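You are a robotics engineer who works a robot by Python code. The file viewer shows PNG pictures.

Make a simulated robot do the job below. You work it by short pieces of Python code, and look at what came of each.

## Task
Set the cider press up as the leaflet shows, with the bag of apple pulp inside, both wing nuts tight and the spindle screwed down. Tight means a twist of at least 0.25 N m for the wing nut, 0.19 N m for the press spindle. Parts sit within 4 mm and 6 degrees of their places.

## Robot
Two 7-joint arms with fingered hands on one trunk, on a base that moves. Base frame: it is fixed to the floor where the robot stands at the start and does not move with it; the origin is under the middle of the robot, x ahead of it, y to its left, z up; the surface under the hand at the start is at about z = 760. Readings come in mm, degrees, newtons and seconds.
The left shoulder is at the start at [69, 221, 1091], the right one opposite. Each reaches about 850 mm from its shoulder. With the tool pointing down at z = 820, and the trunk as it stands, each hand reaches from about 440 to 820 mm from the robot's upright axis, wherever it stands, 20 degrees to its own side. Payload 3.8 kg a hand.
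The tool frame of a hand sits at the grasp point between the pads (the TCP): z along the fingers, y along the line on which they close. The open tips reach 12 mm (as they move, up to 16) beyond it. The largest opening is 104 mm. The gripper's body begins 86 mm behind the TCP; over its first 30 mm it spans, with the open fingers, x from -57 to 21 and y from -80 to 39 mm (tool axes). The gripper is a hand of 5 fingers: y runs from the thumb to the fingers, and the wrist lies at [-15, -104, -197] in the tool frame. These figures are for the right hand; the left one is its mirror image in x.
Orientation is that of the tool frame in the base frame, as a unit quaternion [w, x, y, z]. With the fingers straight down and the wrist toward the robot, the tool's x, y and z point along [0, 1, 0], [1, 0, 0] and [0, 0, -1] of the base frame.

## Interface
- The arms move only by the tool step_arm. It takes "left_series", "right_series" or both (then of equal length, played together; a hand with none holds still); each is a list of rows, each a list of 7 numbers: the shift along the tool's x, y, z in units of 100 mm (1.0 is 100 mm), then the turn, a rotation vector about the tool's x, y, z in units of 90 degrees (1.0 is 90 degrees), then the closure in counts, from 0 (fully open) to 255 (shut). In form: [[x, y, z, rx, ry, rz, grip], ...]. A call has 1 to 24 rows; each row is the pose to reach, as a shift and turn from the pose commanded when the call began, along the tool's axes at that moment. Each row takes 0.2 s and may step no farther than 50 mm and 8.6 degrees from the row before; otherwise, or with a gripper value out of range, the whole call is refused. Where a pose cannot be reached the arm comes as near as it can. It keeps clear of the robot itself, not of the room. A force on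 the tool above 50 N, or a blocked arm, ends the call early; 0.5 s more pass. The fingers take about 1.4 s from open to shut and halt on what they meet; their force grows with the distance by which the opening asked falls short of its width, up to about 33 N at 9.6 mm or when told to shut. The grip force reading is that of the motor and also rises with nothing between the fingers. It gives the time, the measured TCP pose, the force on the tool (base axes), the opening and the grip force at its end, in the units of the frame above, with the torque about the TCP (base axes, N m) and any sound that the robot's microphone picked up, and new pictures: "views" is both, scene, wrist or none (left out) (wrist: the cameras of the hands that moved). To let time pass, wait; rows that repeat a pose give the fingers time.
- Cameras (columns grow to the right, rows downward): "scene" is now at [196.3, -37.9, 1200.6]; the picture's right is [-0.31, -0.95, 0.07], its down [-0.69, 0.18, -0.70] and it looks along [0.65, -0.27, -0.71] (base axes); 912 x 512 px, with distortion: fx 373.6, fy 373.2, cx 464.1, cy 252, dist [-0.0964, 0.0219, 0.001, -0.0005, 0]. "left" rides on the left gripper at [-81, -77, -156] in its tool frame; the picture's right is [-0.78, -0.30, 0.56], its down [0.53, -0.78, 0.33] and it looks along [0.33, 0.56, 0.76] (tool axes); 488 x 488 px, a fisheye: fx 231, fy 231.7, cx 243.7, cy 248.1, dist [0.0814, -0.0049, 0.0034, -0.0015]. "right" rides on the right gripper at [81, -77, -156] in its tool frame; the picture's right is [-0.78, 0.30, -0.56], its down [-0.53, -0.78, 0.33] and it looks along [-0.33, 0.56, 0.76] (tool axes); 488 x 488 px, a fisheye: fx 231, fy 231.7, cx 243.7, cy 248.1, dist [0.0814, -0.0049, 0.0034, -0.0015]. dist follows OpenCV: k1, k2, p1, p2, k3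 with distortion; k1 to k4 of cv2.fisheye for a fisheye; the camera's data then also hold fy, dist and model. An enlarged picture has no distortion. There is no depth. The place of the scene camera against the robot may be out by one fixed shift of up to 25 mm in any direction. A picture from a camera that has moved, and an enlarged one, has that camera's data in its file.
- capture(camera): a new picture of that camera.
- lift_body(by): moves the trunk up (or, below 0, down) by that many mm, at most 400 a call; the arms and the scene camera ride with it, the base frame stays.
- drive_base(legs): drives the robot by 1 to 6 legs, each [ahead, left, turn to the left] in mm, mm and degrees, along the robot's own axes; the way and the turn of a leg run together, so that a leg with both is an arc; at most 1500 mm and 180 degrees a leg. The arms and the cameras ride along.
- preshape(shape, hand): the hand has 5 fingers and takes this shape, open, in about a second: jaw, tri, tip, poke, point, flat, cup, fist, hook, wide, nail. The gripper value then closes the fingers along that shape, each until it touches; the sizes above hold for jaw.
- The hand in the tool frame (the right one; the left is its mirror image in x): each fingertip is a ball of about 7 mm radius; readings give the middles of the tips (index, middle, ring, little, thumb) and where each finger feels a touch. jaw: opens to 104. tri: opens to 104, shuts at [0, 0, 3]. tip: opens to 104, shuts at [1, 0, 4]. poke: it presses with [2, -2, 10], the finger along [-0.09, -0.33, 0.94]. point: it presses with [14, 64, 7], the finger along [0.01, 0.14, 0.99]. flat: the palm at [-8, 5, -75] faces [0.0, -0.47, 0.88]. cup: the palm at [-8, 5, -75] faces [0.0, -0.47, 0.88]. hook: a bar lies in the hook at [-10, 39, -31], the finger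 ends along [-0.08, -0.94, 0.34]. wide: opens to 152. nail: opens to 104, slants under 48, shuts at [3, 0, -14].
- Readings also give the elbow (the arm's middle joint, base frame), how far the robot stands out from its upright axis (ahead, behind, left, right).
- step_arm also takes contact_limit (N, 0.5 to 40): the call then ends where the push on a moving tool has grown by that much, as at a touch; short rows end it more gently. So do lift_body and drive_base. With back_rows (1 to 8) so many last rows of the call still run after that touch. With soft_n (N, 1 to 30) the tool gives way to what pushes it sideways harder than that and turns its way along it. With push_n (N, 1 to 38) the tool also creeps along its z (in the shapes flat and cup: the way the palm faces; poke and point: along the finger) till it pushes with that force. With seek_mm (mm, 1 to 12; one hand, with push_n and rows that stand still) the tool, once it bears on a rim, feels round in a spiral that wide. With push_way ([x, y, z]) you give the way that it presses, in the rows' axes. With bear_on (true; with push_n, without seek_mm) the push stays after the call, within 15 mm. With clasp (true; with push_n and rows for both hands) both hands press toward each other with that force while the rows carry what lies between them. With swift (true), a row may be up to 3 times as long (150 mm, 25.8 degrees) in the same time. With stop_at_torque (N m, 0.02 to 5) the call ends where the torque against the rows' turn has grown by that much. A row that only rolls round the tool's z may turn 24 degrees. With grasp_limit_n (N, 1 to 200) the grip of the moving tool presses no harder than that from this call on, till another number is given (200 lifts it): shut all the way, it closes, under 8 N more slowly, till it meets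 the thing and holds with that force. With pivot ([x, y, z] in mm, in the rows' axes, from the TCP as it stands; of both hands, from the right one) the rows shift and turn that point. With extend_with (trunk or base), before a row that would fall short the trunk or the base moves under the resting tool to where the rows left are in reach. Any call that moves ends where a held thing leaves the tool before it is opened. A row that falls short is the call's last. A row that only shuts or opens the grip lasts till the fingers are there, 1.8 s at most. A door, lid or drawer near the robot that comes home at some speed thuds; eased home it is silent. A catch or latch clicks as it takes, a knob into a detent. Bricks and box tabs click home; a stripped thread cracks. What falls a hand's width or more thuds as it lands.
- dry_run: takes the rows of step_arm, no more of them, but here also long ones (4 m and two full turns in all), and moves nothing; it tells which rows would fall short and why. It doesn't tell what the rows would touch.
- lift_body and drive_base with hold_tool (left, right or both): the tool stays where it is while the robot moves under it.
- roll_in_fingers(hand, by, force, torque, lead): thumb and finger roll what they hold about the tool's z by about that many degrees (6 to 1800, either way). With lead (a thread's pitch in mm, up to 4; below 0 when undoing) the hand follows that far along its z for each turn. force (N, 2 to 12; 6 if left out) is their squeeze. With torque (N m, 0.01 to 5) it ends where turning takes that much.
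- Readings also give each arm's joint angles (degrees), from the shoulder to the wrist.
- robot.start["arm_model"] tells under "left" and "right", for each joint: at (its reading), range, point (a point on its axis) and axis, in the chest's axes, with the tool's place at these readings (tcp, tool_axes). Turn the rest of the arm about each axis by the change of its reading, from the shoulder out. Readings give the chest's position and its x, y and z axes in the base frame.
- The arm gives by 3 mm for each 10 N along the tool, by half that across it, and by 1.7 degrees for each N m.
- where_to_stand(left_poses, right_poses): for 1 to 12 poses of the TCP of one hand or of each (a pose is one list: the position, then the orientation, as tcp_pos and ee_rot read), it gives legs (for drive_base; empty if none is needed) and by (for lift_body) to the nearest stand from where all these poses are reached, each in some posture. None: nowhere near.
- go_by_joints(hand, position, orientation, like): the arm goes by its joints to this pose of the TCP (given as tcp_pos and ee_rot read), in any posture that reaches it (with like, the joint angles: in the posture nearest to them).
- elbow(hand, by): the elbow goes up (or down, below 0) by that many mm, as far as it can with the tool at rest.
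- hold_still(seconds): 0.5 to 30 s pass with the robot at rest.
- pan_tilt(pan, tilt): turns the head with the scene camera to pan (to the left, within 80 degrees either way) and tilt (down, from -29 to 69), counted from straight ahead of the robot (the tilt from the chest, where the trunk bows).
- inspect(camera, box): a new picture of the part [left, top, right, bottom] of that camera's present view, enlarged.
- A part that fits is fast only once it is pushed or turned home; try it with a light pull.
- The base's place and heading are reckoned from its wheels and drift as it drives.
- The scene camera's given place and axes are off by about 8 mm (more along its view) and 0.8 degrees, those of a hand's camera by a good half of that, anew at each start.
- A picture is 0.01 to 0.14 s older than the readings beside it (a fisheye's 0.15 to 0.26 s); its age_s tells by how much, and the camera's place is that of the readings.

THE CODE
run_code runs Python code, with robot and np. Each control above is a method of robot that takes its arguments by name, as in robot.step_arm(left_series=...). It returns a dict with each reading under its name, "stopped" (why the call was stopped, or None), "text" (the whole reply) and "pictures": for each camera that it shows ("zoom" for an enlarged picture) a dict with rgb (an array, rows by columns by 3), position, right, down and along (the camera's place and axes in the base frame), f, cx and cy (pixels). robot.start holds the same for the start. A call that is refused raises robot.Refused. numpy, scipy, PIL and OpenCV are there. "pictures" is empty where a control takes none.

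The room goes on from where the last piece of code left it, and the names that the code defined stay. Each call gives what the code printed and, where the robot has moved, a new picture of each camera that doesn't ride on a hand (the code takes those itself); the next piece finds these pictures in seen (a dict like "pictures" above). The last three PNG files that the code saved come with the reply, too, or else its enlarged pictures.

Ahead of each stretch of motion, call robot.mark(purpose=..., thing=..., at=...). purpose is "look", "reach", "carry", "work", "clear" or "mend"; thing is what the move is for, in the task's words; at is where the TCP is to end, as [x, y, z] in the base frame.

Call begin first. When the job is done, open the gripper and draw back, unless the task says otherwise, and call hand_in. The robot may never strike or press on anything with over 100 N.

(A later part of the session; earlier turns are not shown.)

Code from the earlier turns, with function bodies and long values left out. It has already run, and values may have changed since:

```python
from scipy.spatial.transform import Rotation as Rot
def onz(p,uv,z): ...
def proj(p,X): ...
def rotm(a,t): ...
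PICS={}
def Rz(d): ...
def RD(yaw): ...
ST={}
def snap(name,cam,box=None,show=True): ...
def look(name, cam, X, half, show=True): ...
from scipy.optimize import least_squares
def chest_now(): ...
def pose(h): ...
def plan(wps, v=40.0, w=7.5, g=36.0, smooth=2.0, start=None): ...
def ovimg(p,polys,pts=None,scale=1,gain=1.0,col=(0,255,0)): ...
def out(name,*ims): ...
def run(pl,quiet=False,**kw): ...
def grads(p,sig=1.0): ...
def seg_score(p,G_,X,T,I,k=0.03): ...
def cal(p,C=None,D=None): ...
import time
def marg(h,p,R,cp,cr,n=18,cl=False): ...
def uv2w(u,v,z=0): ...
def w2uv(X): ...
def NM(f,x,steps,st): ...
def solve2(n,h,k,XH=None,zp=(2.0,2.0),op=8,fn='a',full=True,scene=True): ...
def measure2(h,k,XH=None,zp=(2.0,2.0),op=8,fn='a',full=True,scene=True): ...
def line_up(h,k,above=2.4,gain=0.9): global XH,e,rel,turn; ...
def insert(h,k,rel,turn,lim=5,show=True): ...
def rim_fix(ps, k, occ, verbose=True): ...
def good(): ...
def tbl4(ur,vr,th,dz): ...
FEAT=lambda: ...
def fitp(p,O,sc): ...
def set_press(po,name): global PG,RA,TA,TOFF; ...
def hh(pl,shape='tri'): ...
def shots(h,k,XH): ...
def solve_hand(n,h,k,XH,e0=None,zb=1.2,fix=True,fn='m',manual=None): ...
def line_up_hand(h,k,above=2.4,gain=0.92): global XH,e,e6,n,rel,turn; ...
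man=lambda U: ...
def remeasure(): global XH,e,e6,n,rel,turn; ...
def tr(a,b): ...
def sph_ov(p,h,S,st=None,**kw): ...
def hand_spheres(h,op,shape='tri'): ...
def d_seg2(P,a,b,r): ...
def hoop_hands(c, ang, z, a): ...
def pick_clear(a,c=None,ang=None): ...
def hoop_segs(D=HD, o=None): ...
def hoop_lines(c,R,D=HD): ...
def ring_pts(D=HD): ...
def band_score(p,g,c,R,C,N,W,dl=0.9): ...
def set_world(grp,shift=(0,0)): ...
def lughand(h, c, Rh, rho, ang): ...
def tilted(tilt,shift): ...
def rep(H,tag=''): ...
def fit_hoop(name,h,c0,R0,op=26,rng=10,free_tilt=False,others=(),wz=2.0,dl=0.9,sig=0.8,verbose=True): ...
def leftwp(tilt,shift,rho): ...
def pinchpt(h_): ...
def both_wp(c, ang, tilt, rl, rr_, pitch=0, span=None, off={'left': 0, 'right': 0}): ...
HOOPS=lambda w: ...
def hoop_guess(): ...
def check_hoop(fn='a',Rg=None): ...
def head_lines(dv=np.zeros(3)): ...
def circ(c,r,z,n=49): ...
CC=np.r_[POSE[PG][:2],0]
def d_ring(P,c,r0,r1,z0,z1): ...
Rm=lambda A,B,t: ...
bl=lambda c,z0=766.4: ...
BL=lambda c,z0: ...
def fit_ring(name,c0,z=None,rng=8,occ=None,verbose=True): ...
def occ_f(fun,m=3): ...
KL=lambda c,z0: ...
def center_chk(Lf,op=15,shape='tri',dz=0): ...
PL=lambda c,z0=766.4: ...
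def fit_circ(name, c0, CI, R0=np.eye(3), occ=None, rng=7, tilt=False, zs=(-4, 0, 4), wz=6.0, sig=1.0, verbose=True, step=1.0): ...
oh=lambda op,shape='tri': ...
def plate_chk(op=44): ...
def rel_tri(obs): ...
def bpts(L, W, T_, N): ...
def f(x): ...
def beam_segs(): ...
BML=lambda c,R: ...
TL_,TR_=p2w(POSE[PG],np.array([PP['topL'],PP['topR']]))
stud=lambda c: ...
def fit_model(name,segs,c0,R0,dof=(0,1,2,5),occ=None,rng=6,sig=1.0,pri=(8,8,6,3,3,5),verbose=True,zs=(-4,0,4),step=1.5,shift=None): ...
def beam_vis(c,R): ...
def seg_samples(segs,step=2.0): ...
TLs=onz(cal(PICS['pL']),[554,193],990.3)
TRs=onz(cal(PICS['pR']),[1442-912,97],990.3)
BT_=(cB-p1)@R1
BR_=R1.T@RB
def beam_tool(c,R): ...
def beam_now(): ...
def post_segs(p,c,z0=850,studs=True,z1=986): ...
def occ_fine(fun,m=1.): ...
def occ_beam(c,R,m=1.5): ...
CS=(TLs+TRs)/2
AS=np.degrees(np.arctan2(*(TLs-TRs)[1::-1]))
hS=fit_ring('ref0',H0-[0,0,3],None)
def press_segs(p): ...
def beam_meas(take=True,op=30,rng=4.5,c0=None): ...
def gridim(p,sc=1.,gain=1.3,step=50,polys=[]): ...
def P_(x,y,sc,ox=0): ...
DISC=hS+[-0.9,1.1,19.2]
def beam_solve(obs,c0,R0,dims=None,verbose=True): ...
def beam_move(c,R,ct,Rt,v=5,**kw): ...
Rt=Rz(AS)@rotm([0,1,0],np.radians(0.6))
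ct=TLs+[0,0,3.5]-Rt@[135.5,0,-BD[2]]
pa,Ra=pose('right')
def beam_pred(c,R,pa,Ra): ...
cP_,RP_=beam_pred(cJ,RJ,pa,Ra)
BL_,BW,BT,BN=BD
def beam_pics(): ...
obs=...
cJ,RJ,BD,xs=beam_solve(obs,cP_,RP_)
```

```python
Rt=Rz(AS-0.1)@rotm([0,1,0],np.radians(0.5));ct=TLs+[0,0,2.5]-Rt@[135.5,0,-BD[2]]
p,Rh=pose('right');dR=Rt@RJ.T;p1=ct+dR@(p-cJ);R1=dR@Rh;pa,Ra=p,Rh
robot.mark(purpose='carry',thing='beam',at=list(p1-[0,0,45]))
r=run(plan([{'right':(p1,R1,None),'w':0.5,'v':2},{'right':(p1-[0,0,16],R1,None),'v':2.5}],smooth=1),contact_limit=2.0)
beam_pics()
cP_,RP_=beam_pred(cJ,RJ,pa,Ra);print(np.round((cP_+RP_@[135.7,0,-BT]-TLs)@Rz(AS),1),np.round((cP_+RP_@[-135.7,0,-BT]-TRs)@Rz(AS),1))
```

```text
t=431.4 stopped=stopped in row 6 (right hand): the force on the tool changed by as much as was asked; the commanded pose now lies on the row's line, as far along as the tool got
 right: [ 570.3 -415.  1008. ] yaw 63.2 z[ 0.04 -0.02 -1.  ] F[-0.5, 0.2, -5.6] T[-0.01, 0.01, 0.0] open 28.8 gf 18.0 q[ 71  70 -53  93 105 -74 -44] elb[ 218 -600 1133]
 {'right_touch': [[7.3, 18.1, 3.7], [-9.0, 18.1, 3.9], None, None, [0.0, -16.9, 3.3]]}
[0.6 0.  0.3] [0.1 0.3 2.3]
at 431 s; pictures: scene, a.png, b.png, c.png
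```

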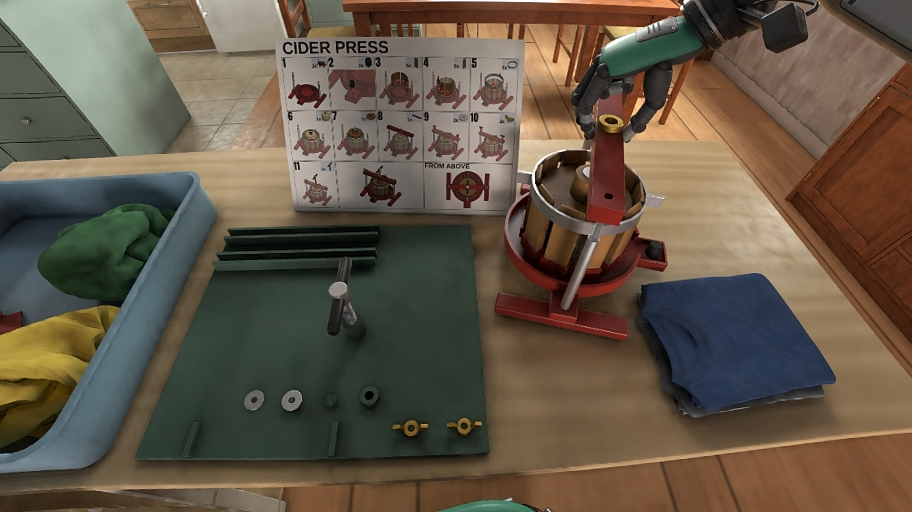

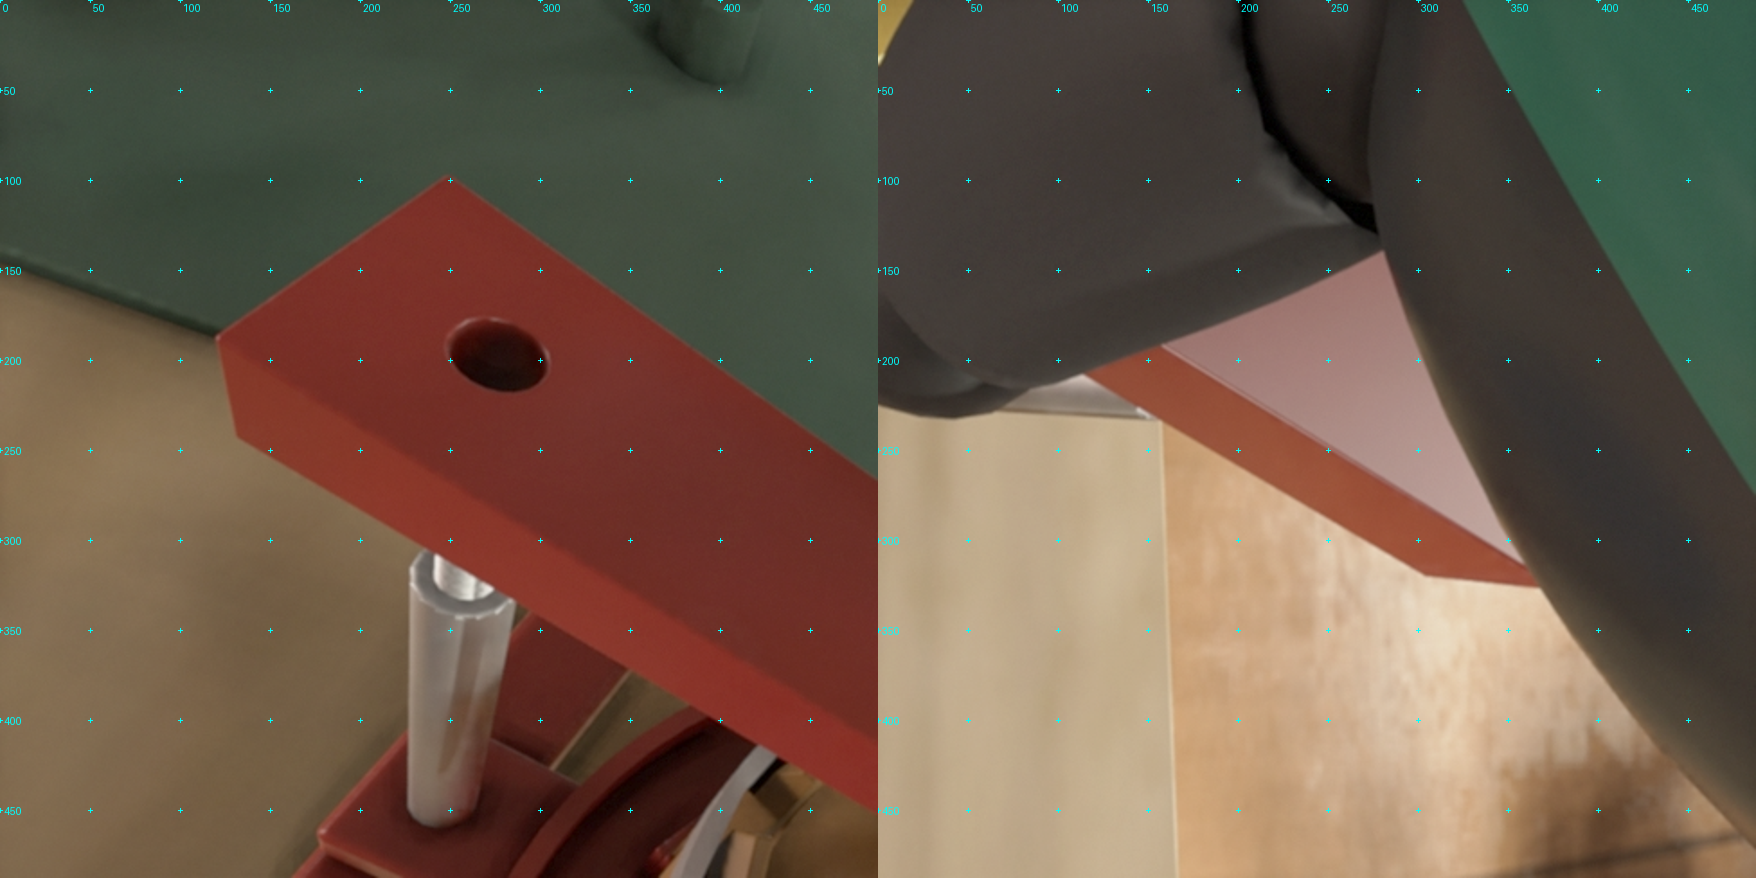

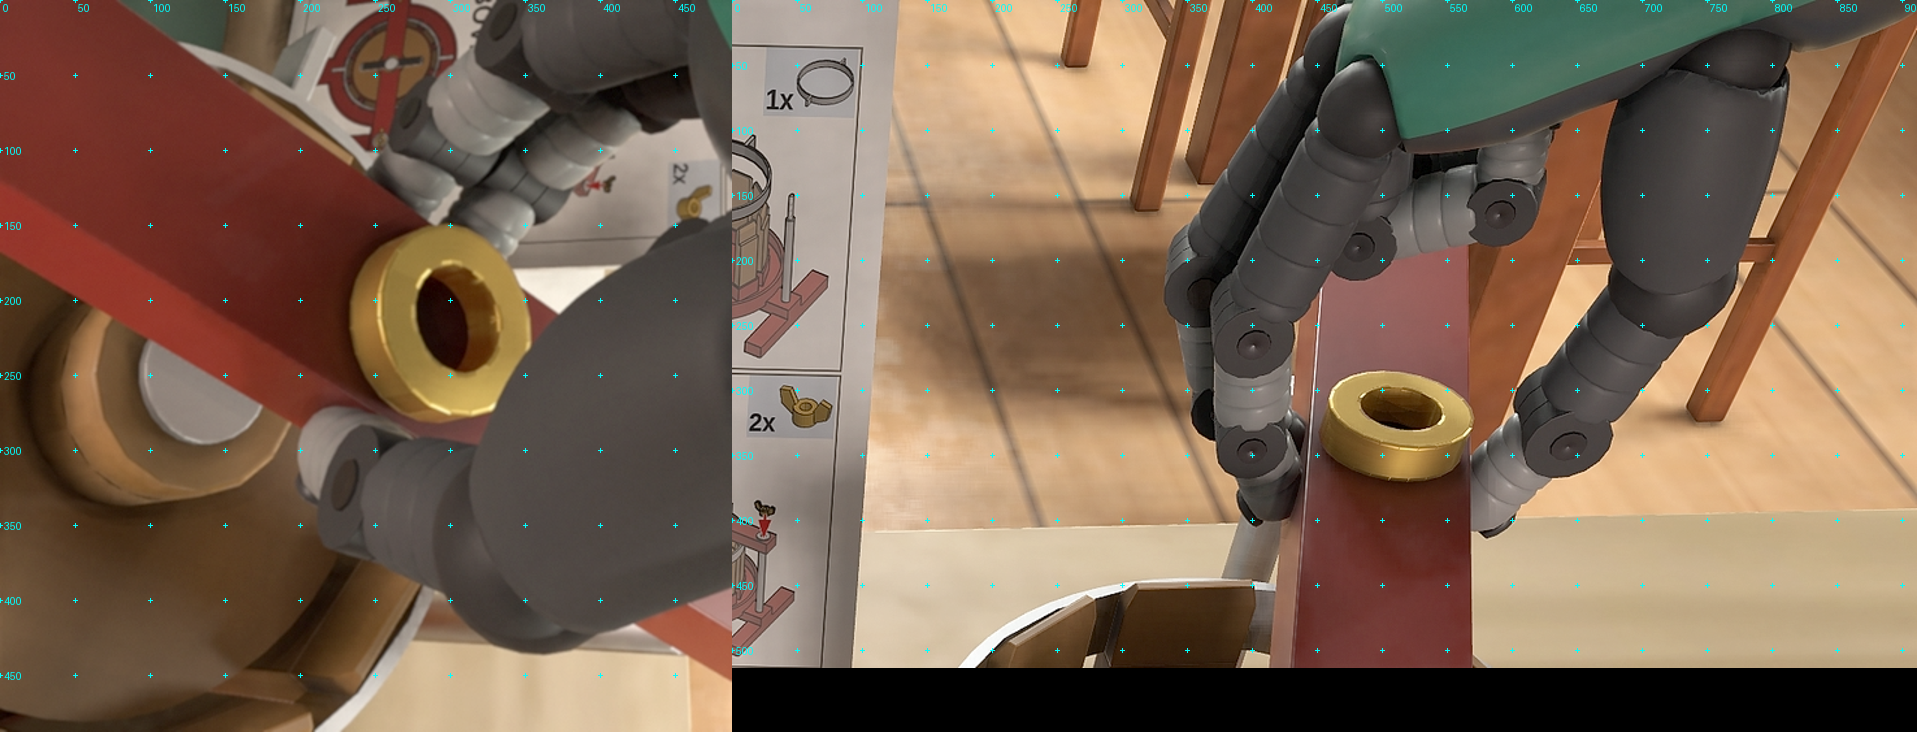

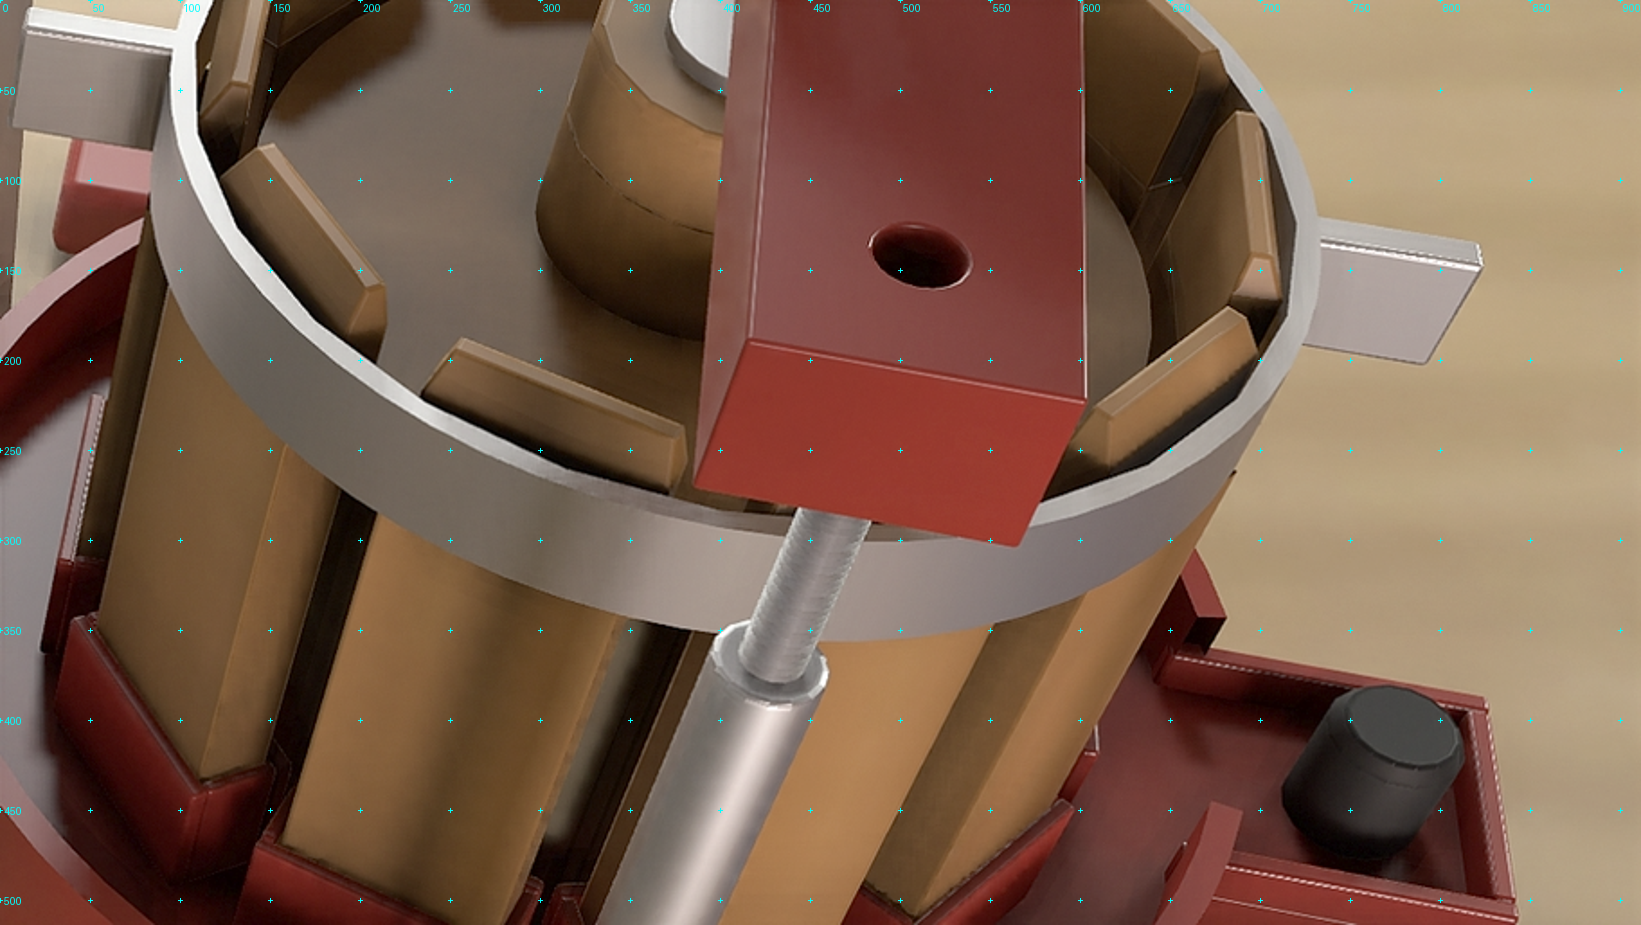

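```python
obs=[('Rn2',(1,-1,0),P_(448,174,1.8)),('Rn2',(1,1,0),P_(215,338,1.8)),('Rn2',(1,1,1),P_(237,436,1.8)),('Rn2','hn',P_(497,354,1.8)),('Rn2','sn',P_(462,580,1.8)),
('Rf2',(-1,1,1),P_(1425,575,1.8,878)),('Rf2','sf',P_(1147,379,1.8,878)),('Rf2',('line',1,0),P_(1161,345,1.8,878)),('Rf2',('line',1,0),P_(1524,563,1.8,878)),('Rf2',('line',1,1),P_(1084,375,1.8,878)),
('Rc2','nut',P_(459,319,1.5)),
('Sfar','nut',P_(1401,408,1.3,732)),('Sfar',('line',1,0),P_(1469,250,1.3,732)),('Sfar',('line',1,0),P_(1472,667,1.3,732)),('Sfar',('line',-1,0),P_(1322,290,1.3,732)),('Sfar',('line',-1,0),P_(1292,667,1.3,732)),('Sfar',('line',-1,1),P_(1281,522,1.3,732)),
('Sn',(1,-1,0),P_(748,339,1.8)),('Sn',(1,1,0),P_(1086,400,1.8)),('Sn',(1,-1,1),P_(694,484,1.8)),('Sn',(1,1,1),P_(1016,547,1.8)),('Sn','hn',P_(920,256,1.8)),('Sn','sn',P_(770,665,1.8))]
cJ,RJ,BD,xs=beam_solve(obs,cP_,RP_);print(ST['right_joint angles'])
```

```text
res [ 0.1  0.1  0.4 -0.2 -0.4 -0.1 -0.1  0.  -0.1  0.2  0.6  0.1 -0.1 -1.  -0.3  1.2 -0.4 -0.4  0.3  0.2 -0.1 -0.7  0.4 -1.   0.1  0.7  0.1 -0.5  0.4  0.2 -0.6
  0.4 -0.3 -0.2 -0.   0.2  0.3 -0. ] 
hand [-0.67 -3.95 -0.56  0.05  0.48  0.03] dims [306.4  33.6  21.6   7.6] scene [0.2 0.  0. ]
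sd [0.29 0.29 0.44 0.3  0.13 0.06]
near [ 0.5 -2.7  0.5] far [0.2 4.6 1.9] rot [ 0.34  0.28 -1.56]
[71.0, 70.3, -52.8, 93.3, 105.1, -73.8, -43.6]
at 431 s; pictures: none, as the robot has not moved
```

```python
def in_tool(c,R,xs):
    p,Rh=pose('right');Q=Rot.from_rotvec(np.radians(xs[9:12])).as_matrix();return (Q@(c-CS)+CS+xs[6:9]-p)@Rh,Rot.from_matrix(BR_.T@Rh.T@Q@R).as_rotvec(degrees=True)
print(in_tool(cJ,RJ,xs),BT_)
print(ST['right_fingertips'])
a=snap('Rb2','right',[40,140,360,400],False)
A_=PICS['Rb']['rgb'].astype(float);B_=a['rgb'].astype(float);out('a',ovimg(dict(a,rgb=(0.5*A_+0.5*B_).astype(np.uint8)),[],gain=1.4,scale=2.4))
```

```text
(array([-1.42, -1.86, -4.46]), array([-1.88, -1.86,  0.11])) [-1.92  0.06 -5.34]
[[8.0, 24.1, 4.2], [-8.6, 22.8, 3.6], [-24.1, -5.1, -65.5], [-37.3, -5.8, -70.0], [0.2, -21.4, 3.2]]
at 431 s; pictures: a.png
```

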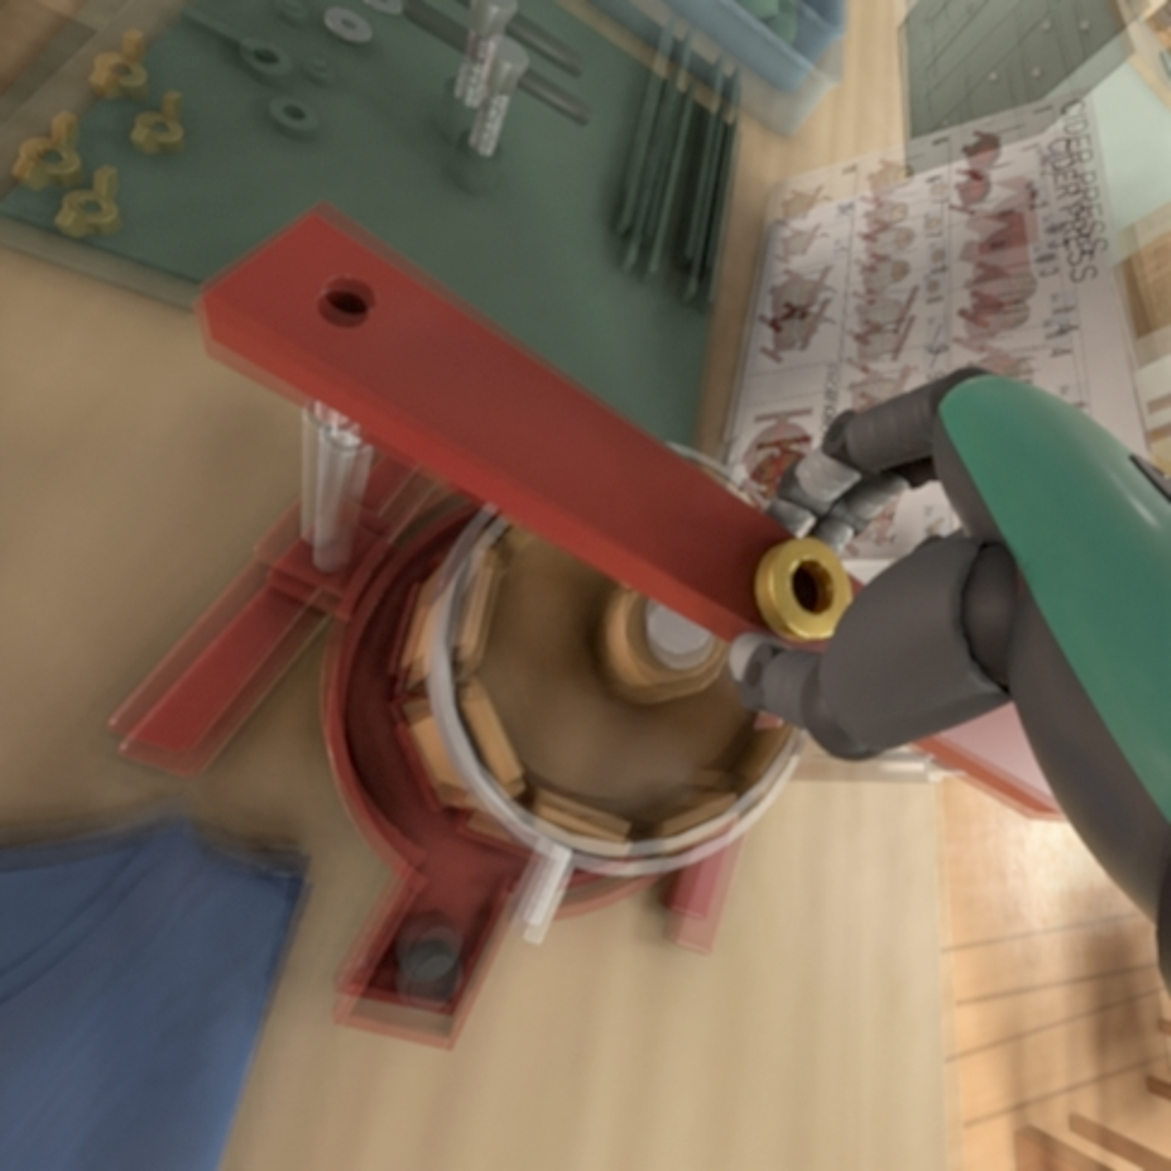

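```python
BL_,BW,BT,BN=306.5,33.6,21.6,7.8;BSG=beam_segs();BSG['nut']=circ([0,0],15.2,BN,33)
def beam_auto(c0,R0,take=True,show=True):
    if take: time.sleep(0.4);look('Sn','scene',TL_+[0,0,-12],90,False);look('Sfar','scene',TR_+[0,0,-25],150,False)
    best_=None
    for dy in(-1.5,-0.75,0,0.75,1.5):
        c_,R_=fit_model(['Sn','Sfar'],beam_vis(c0,R0),c0,R0@Rz(dy),dof=(0,1,2,4,5),occ=oh(30),rng=2,step=1.,zs=(0,),sig=1.5,pri=(1,6,1.5,1,.7,3),verbose=False)
        sc=0
        for nm in('Sn','Sfar'):
            p=cal(PICS[nm]);P,T,I=seg_samples(beam_vis(c0,R0)(p));X=c_+P@R_.T;uv=proj(p,X);ok=(uv[:,0]>6)&(uv[:,0]<905)&(uv[:,1]>6)&(uv[:,1]<507)&oh(30)(p,X);sc+=seg_score(p,grads(p,1.5),X[ok],T[ok]@R_.T,I[ok])
        if best_ is None or sc>best_[0]: best_=(sc,c_,R_)
    sc,c,R=best_
    print('auto %.2f'%(sc/2),'near',np.round((c+R@[135.7,0,-BT]-TLs)@Rz(AS),1),'far',np.round((c+R@[-135.7,0,-BT]-TRs)@Rz(AS),1),'rot',np.round(Rot.from_matrix(Rz(AS).T@R).as_rotvec(degrees=True),2))
    if show: out('a',*[ovimg(cal(PICS[nm]),BML(c,R)+stud(TLs)+stud(TRs),gain=1.3) for nm in('Sn','Sfar')])
    return c,R
beam_auto(cJ,RJ,False,False)
Rt=Rz(AS-0.4)@rotm([0,1,0],np.radians(1.3));ct=TLs+[0,0,2.0]-Rt@[135.5,0,-BT]
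pa,Ra=pose('right');r=beam_move(cJ,RJ,ct,Rt,v=2)
cP_,RP_=beam_pred(cJ,RJ,pa,Ra);cJ,RJ=beam_auto(cP_,RP_)
```

```text
auto 0.69 near [ 1.1 -2.9  0.9] far [0.7 4.3 1.8] rot [ 0.34  0.19 -1.53]
t=432.2 stopped=None
 right: [ 569.6 -416.1 1010.8] yaw 64.2 z[ 0.06 -0.02 -1.  ] F[-0.2, 0.4, -5.4] T[0.03, 0.01, 0.05] open 28.8 gf 17.9 q[ 71  70 -52  94 105 -74 -45] elb[ 216 -600 1137]
 {'right_touch': [[7.6, 17.2, 3.8], [-9.1, 18.1, 4.2], None, None, [-0.6, -15.9, 2.6]]}
auto 0.72 near [ 0.8 -1.7  1.3] far [0.5 2.1 9.5] rot [ 0.13  1.74 -0.8 ]
at 432 s; pictures: scene, a.png
```

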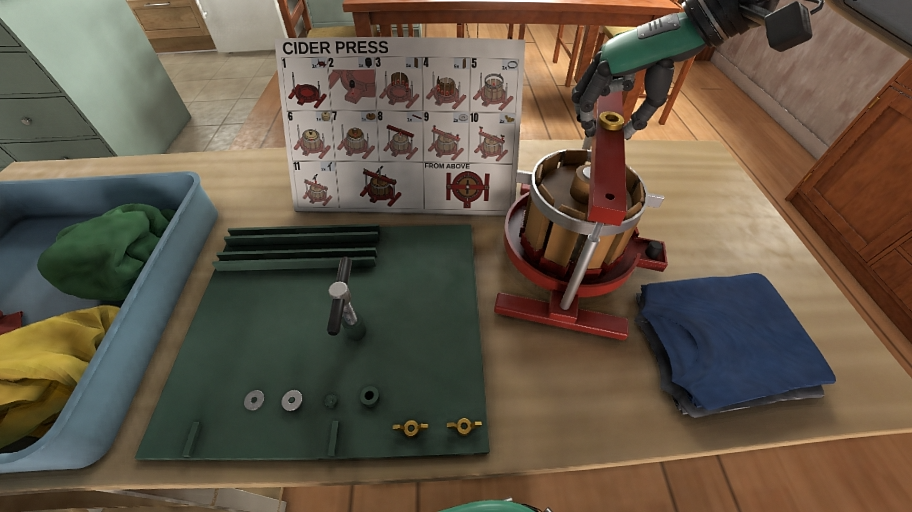

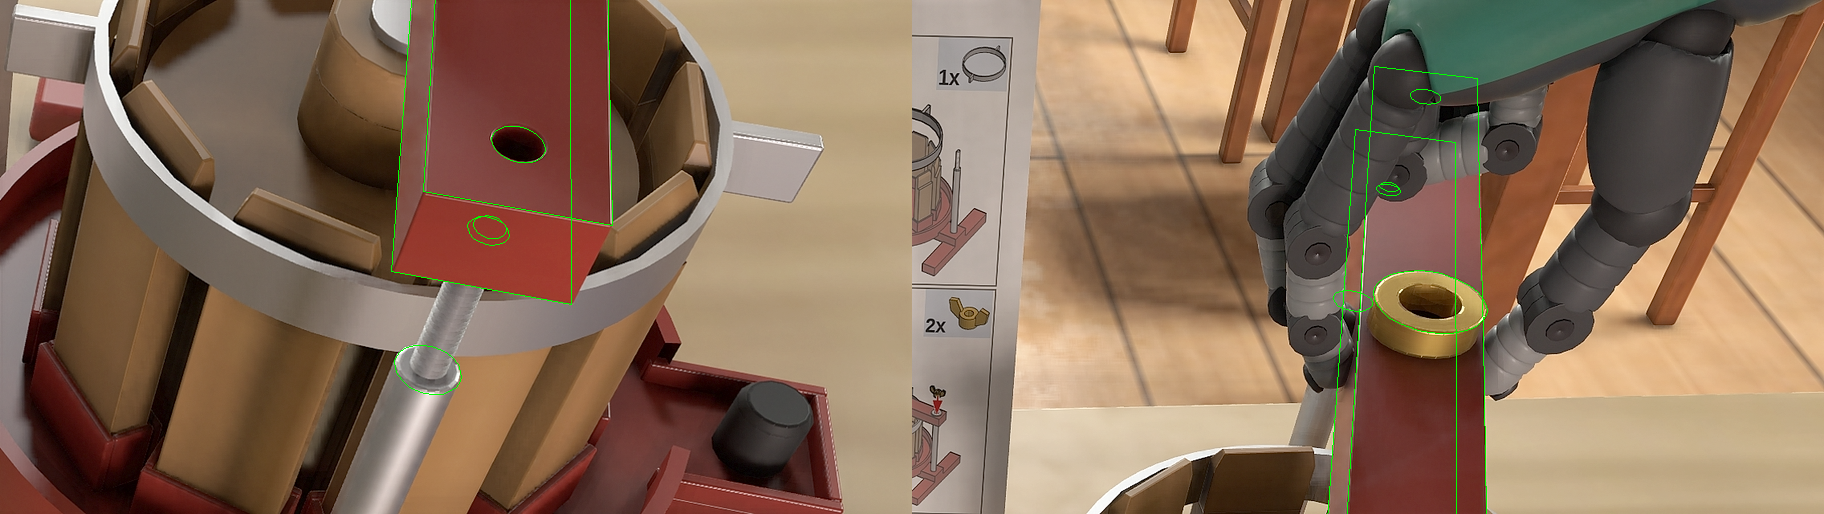

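```python
p,Rh=pose('right');pa,Ra=p,Rh;R1=Rz(0.6)@Rh;p1=p+Rz(AS)@[-0.3,0.2,0]
r=run(plan([{'right':(p1,R1,None),'w':0.3,'v':2},{'right':(p1-[0,0,7],R1,None),'v':1.8}],smooth=1),contact_limit=3.0)
cP_,RP_=beam_pred(cJ,RJ,pa,Ra);cJ,RJ=beam_auto(cP_,RP_)
```

```text
t=433.9 stopped=None
 right: [ 570.1 -417.4 1003.5] yaw 64.7 z[ 0.06 -0.02 -1.  ] F[-0.3, 0.1, -4.9] T[0.0, 0.04, 0.0] open 28.8 gf 18.0 q[ 70  71 -53  93 105 -73 -46] elb[ 220 -601 1134]
 {'right_touch': [[8.1, 17.2, 4.5], [-8.3, 18.0, 4.6], None, None, [0.4, -15.6, 2.9]]}
auto 0.78 near [ 0.2  0.5 -5.3] far [-0.2  1.4  2.4] rot [ 0.16  1.63 -0.2 ]
at 434 s; pictures: scene, a.png
```

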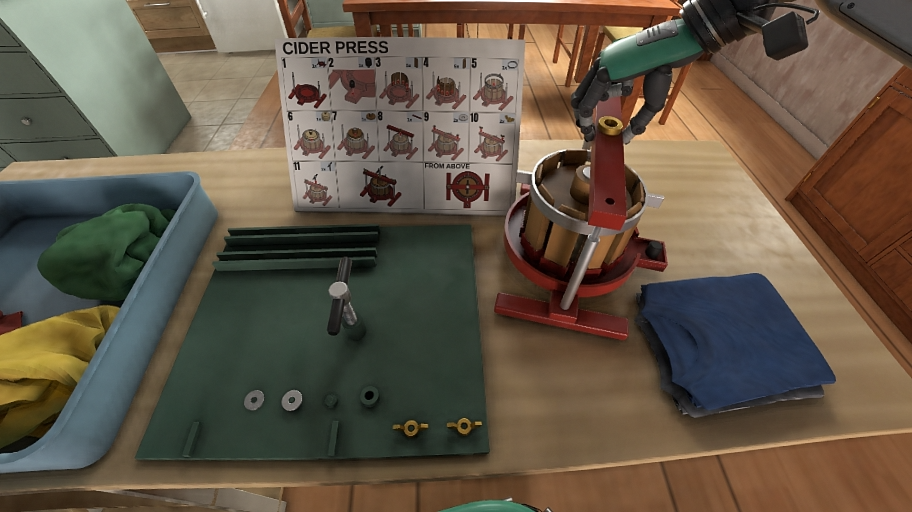

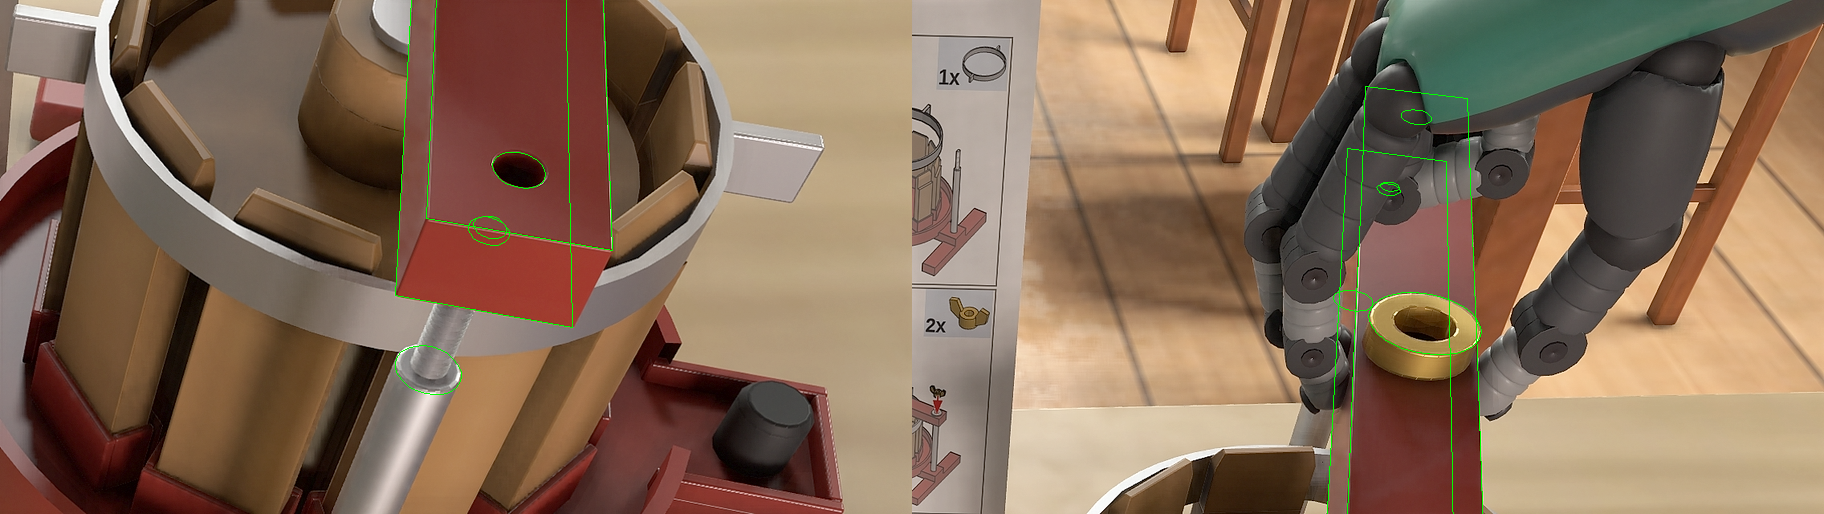

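```python
p,Rh=pose('right');pa,Ra=p,Rh;p1=p+Rz(AS)@[0,-0.9,0];dR=Rot.from_rotvec(Rz(AS)@[0,np.radians(-1.5),0]).as_matrix()
r=run(plan([{'right':(p1,Rh,None),'v':0.6},{'right':(p1-[0,0,8],dR@Rh,None),'v':1.6}],smooth=1),contact_limit=3.0)
cP_,RP_=beam_pred(cJ,RJ,pa,Ra);cJ,RJ=beam_auto(cP_,RP_)
```

```text
t=435.8 stopped=None
 right: [ 572.1 -415.6  996.2] yaw 64.6 z[ 0.04 -0.01 -1.  ] F[0.1, 0.0, -5.8] T[0.01, -0.01, -0.02] open 28.8 gf 18.1 q[ 70  70 -53  92 106 -73 -46] elb[ 220 -600 1129]
 {'right_touch': [[8.5, 16.8, 3.1], [-7.9, 16.8, 4.5], None, None, [-0.5, -16.1, 2.3]]}
auto 0.71 near [ -0.7   0.5 -11.1] far [-1.2  0.1 -8. ] rot [-0.05  0.65  0.1 ]
at 436 s; pictures: scene, a.png
```

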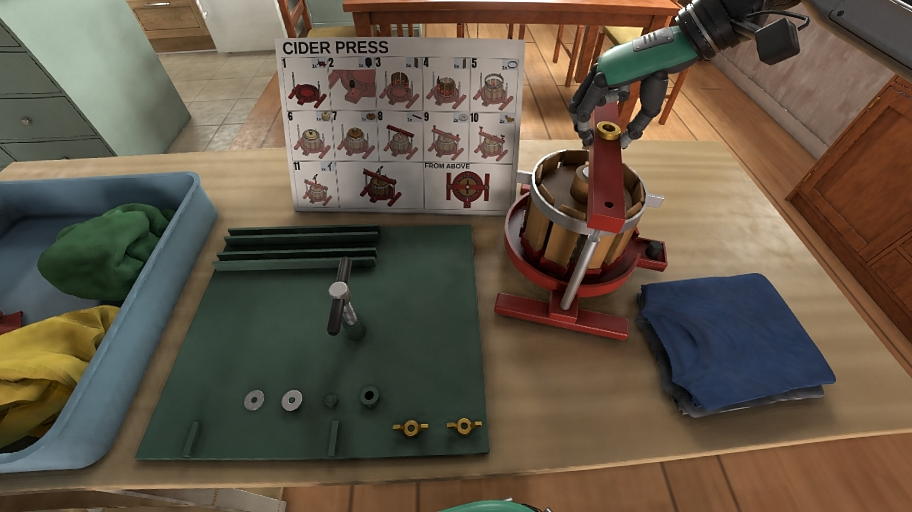

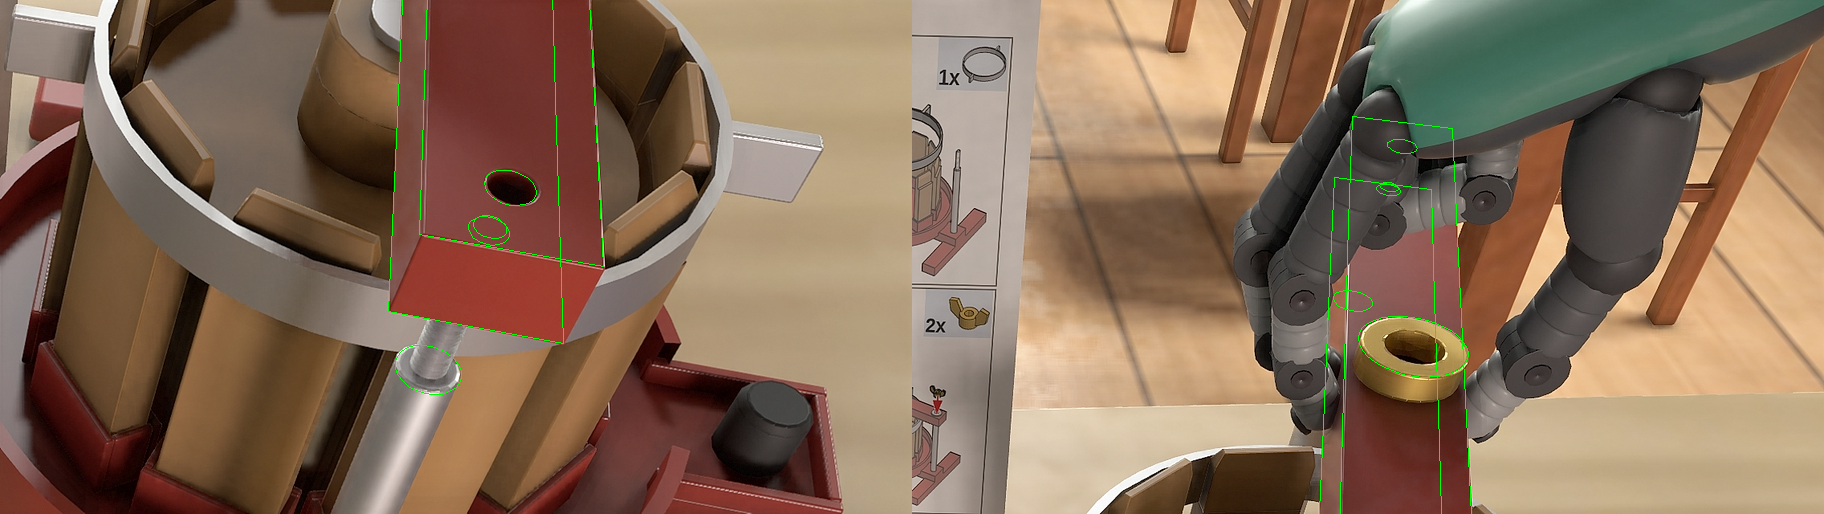

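```python
p,Rh=pose('right');pa,Ra=p,Rh;p1=p+Rz(AS)@[0.7,0,0];dR=Rot.from_rotvec(Rz(AS)@[0,np.radians(-0.5),0]).as_matrix()
r=run(plan([{'right':(p1-[0,0,10],dR@Rh,None),'v':5},{'right':(p1-[0,0,37],dR@Rh,None),'v':4}],smooth=1),contact_limit=6.0)
cP_,RP_=beam_pred(cJ,RJ,pa,Ra);cJ,RJ=beam_auto(cP_,RP_)
```

```text
t=438.4 stopped=stopped in row 10 (right hand): the force on the tool changed by as much as was asked; the commanded pose now lies on the row's line, as far along as the tool got
 right: [ 571.  -415.4  965.4] yaw 65.0 z[ 0.03 -0.01 -1.  ] F[-0.1, -0.3, -3.6] T[0.01, -0.03, -0.03] open 29.5 gf 18.1 q[ 66  70 -53  92 106 -70 -48] elb[ 217 -601 1125]
 {'right_touch': [[9.7, 18.1, 3.1], [-9.0, 16.8, 2.9], None, None, [0.2, -17.8, 3.1]]}
auto 0.74 near [  0.7   0.1 -41.3] far [  0.2   0.7 -40.8] rot [ 0.17  0.1  -0.12]
at 438 s; pictures: scene, a.png
```

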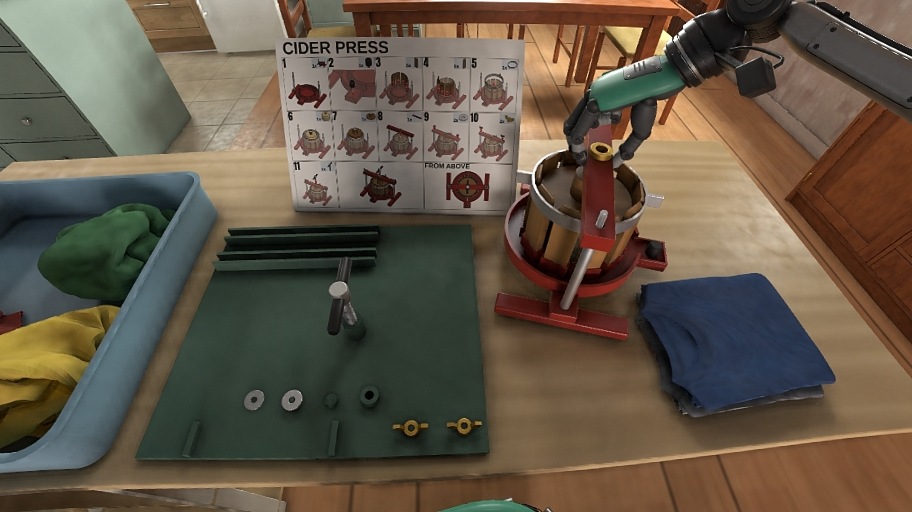

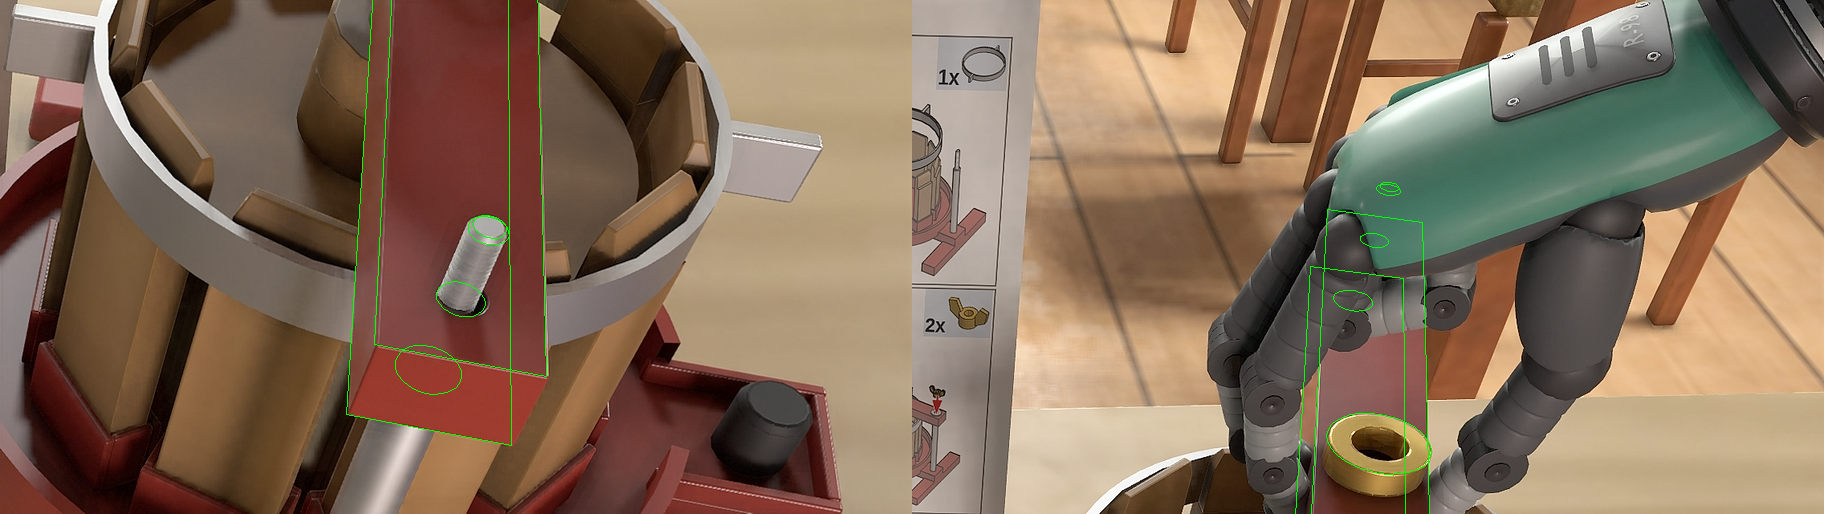

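```python
pw=cal(PICS['wash'])
W1=onz(pw,[1228-912,272],768.4);W2=onz(pw,[1523-912,263],776.8);print(W1,W2,w2uv(W1),w2uv(W2))
for c_ in(W1,W2): print(fit_circ('wash',c_,[(13,0,'all'),(4.4,0,'all')],rng=2,zs=(0,),wz=0.5)[0])
out('a',ovimg(pw,[circ(c_,r_,c_[2]) for c_ in(W1,W2) for r_ in(13,4.4)],scale=1.8,gain=1.3))
cp,cr=chest_now()
for yaw in(-30,-15,0,15,30,45,60,75,90,105):
    print(yaw,[round(marg('right',np.r_[c[:2],z],RD(yaw),cp,cr)) for c,z in((W1,770),(W1,850),(W2,778),(TLs,975),(TLs,1020),(TRs,975),(TRs,1020),(uv2w(347,-56),780),(uv2w(348,-121),780),(uv2w(488,35),870))])
```

```text
[410.45  88.63 768.4 ] [398.09  34.92 776.8 ] [388.55 158.45 768.4 ] [385.82 103.4  776.8 ]
wash fit [-0.1 -0.1  0. ] -> [410.4  88.6 768.4] score 0.92 [26 24]
[410.36  88.55 768.45]
wash fit [-0.  0.  0.] -> [398.1  35.  776.8] score 0.94 [26 24]
[398.06  34.95 776.81]
-30 [2, 3, 11, 2, 3, 42, 39, 14, 11, 24]
-15 [8, 8, 16, 1, 2, 52, 48, 17, 7, 28]
0 [14, 14, 21, 1, 2, 57, 55, 13, 4, 35]
15 [19, 19, 30, 4, 4, 54, 51, 10, 2, 33]
30 [24, 24, 34, 8, 8, 51, 48, 9, 2, 32]
45 [27, 28, 38, 13, 14, 46, 42, 9, 3, 33]
60 [30, 31, 40, 19, 19, 33, 32, 11, 6, 37]
75 [30, 32, 41, 25, 25, -1, -1, 15, 9, 42]
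90 [29, 31, 40, 31, 32, -1, -1, 19, 14, 48]
105 [26, 28, 38, 34, 30, -1, -1, 24, 19, 49]
at 438 s; pictures: a.png
```

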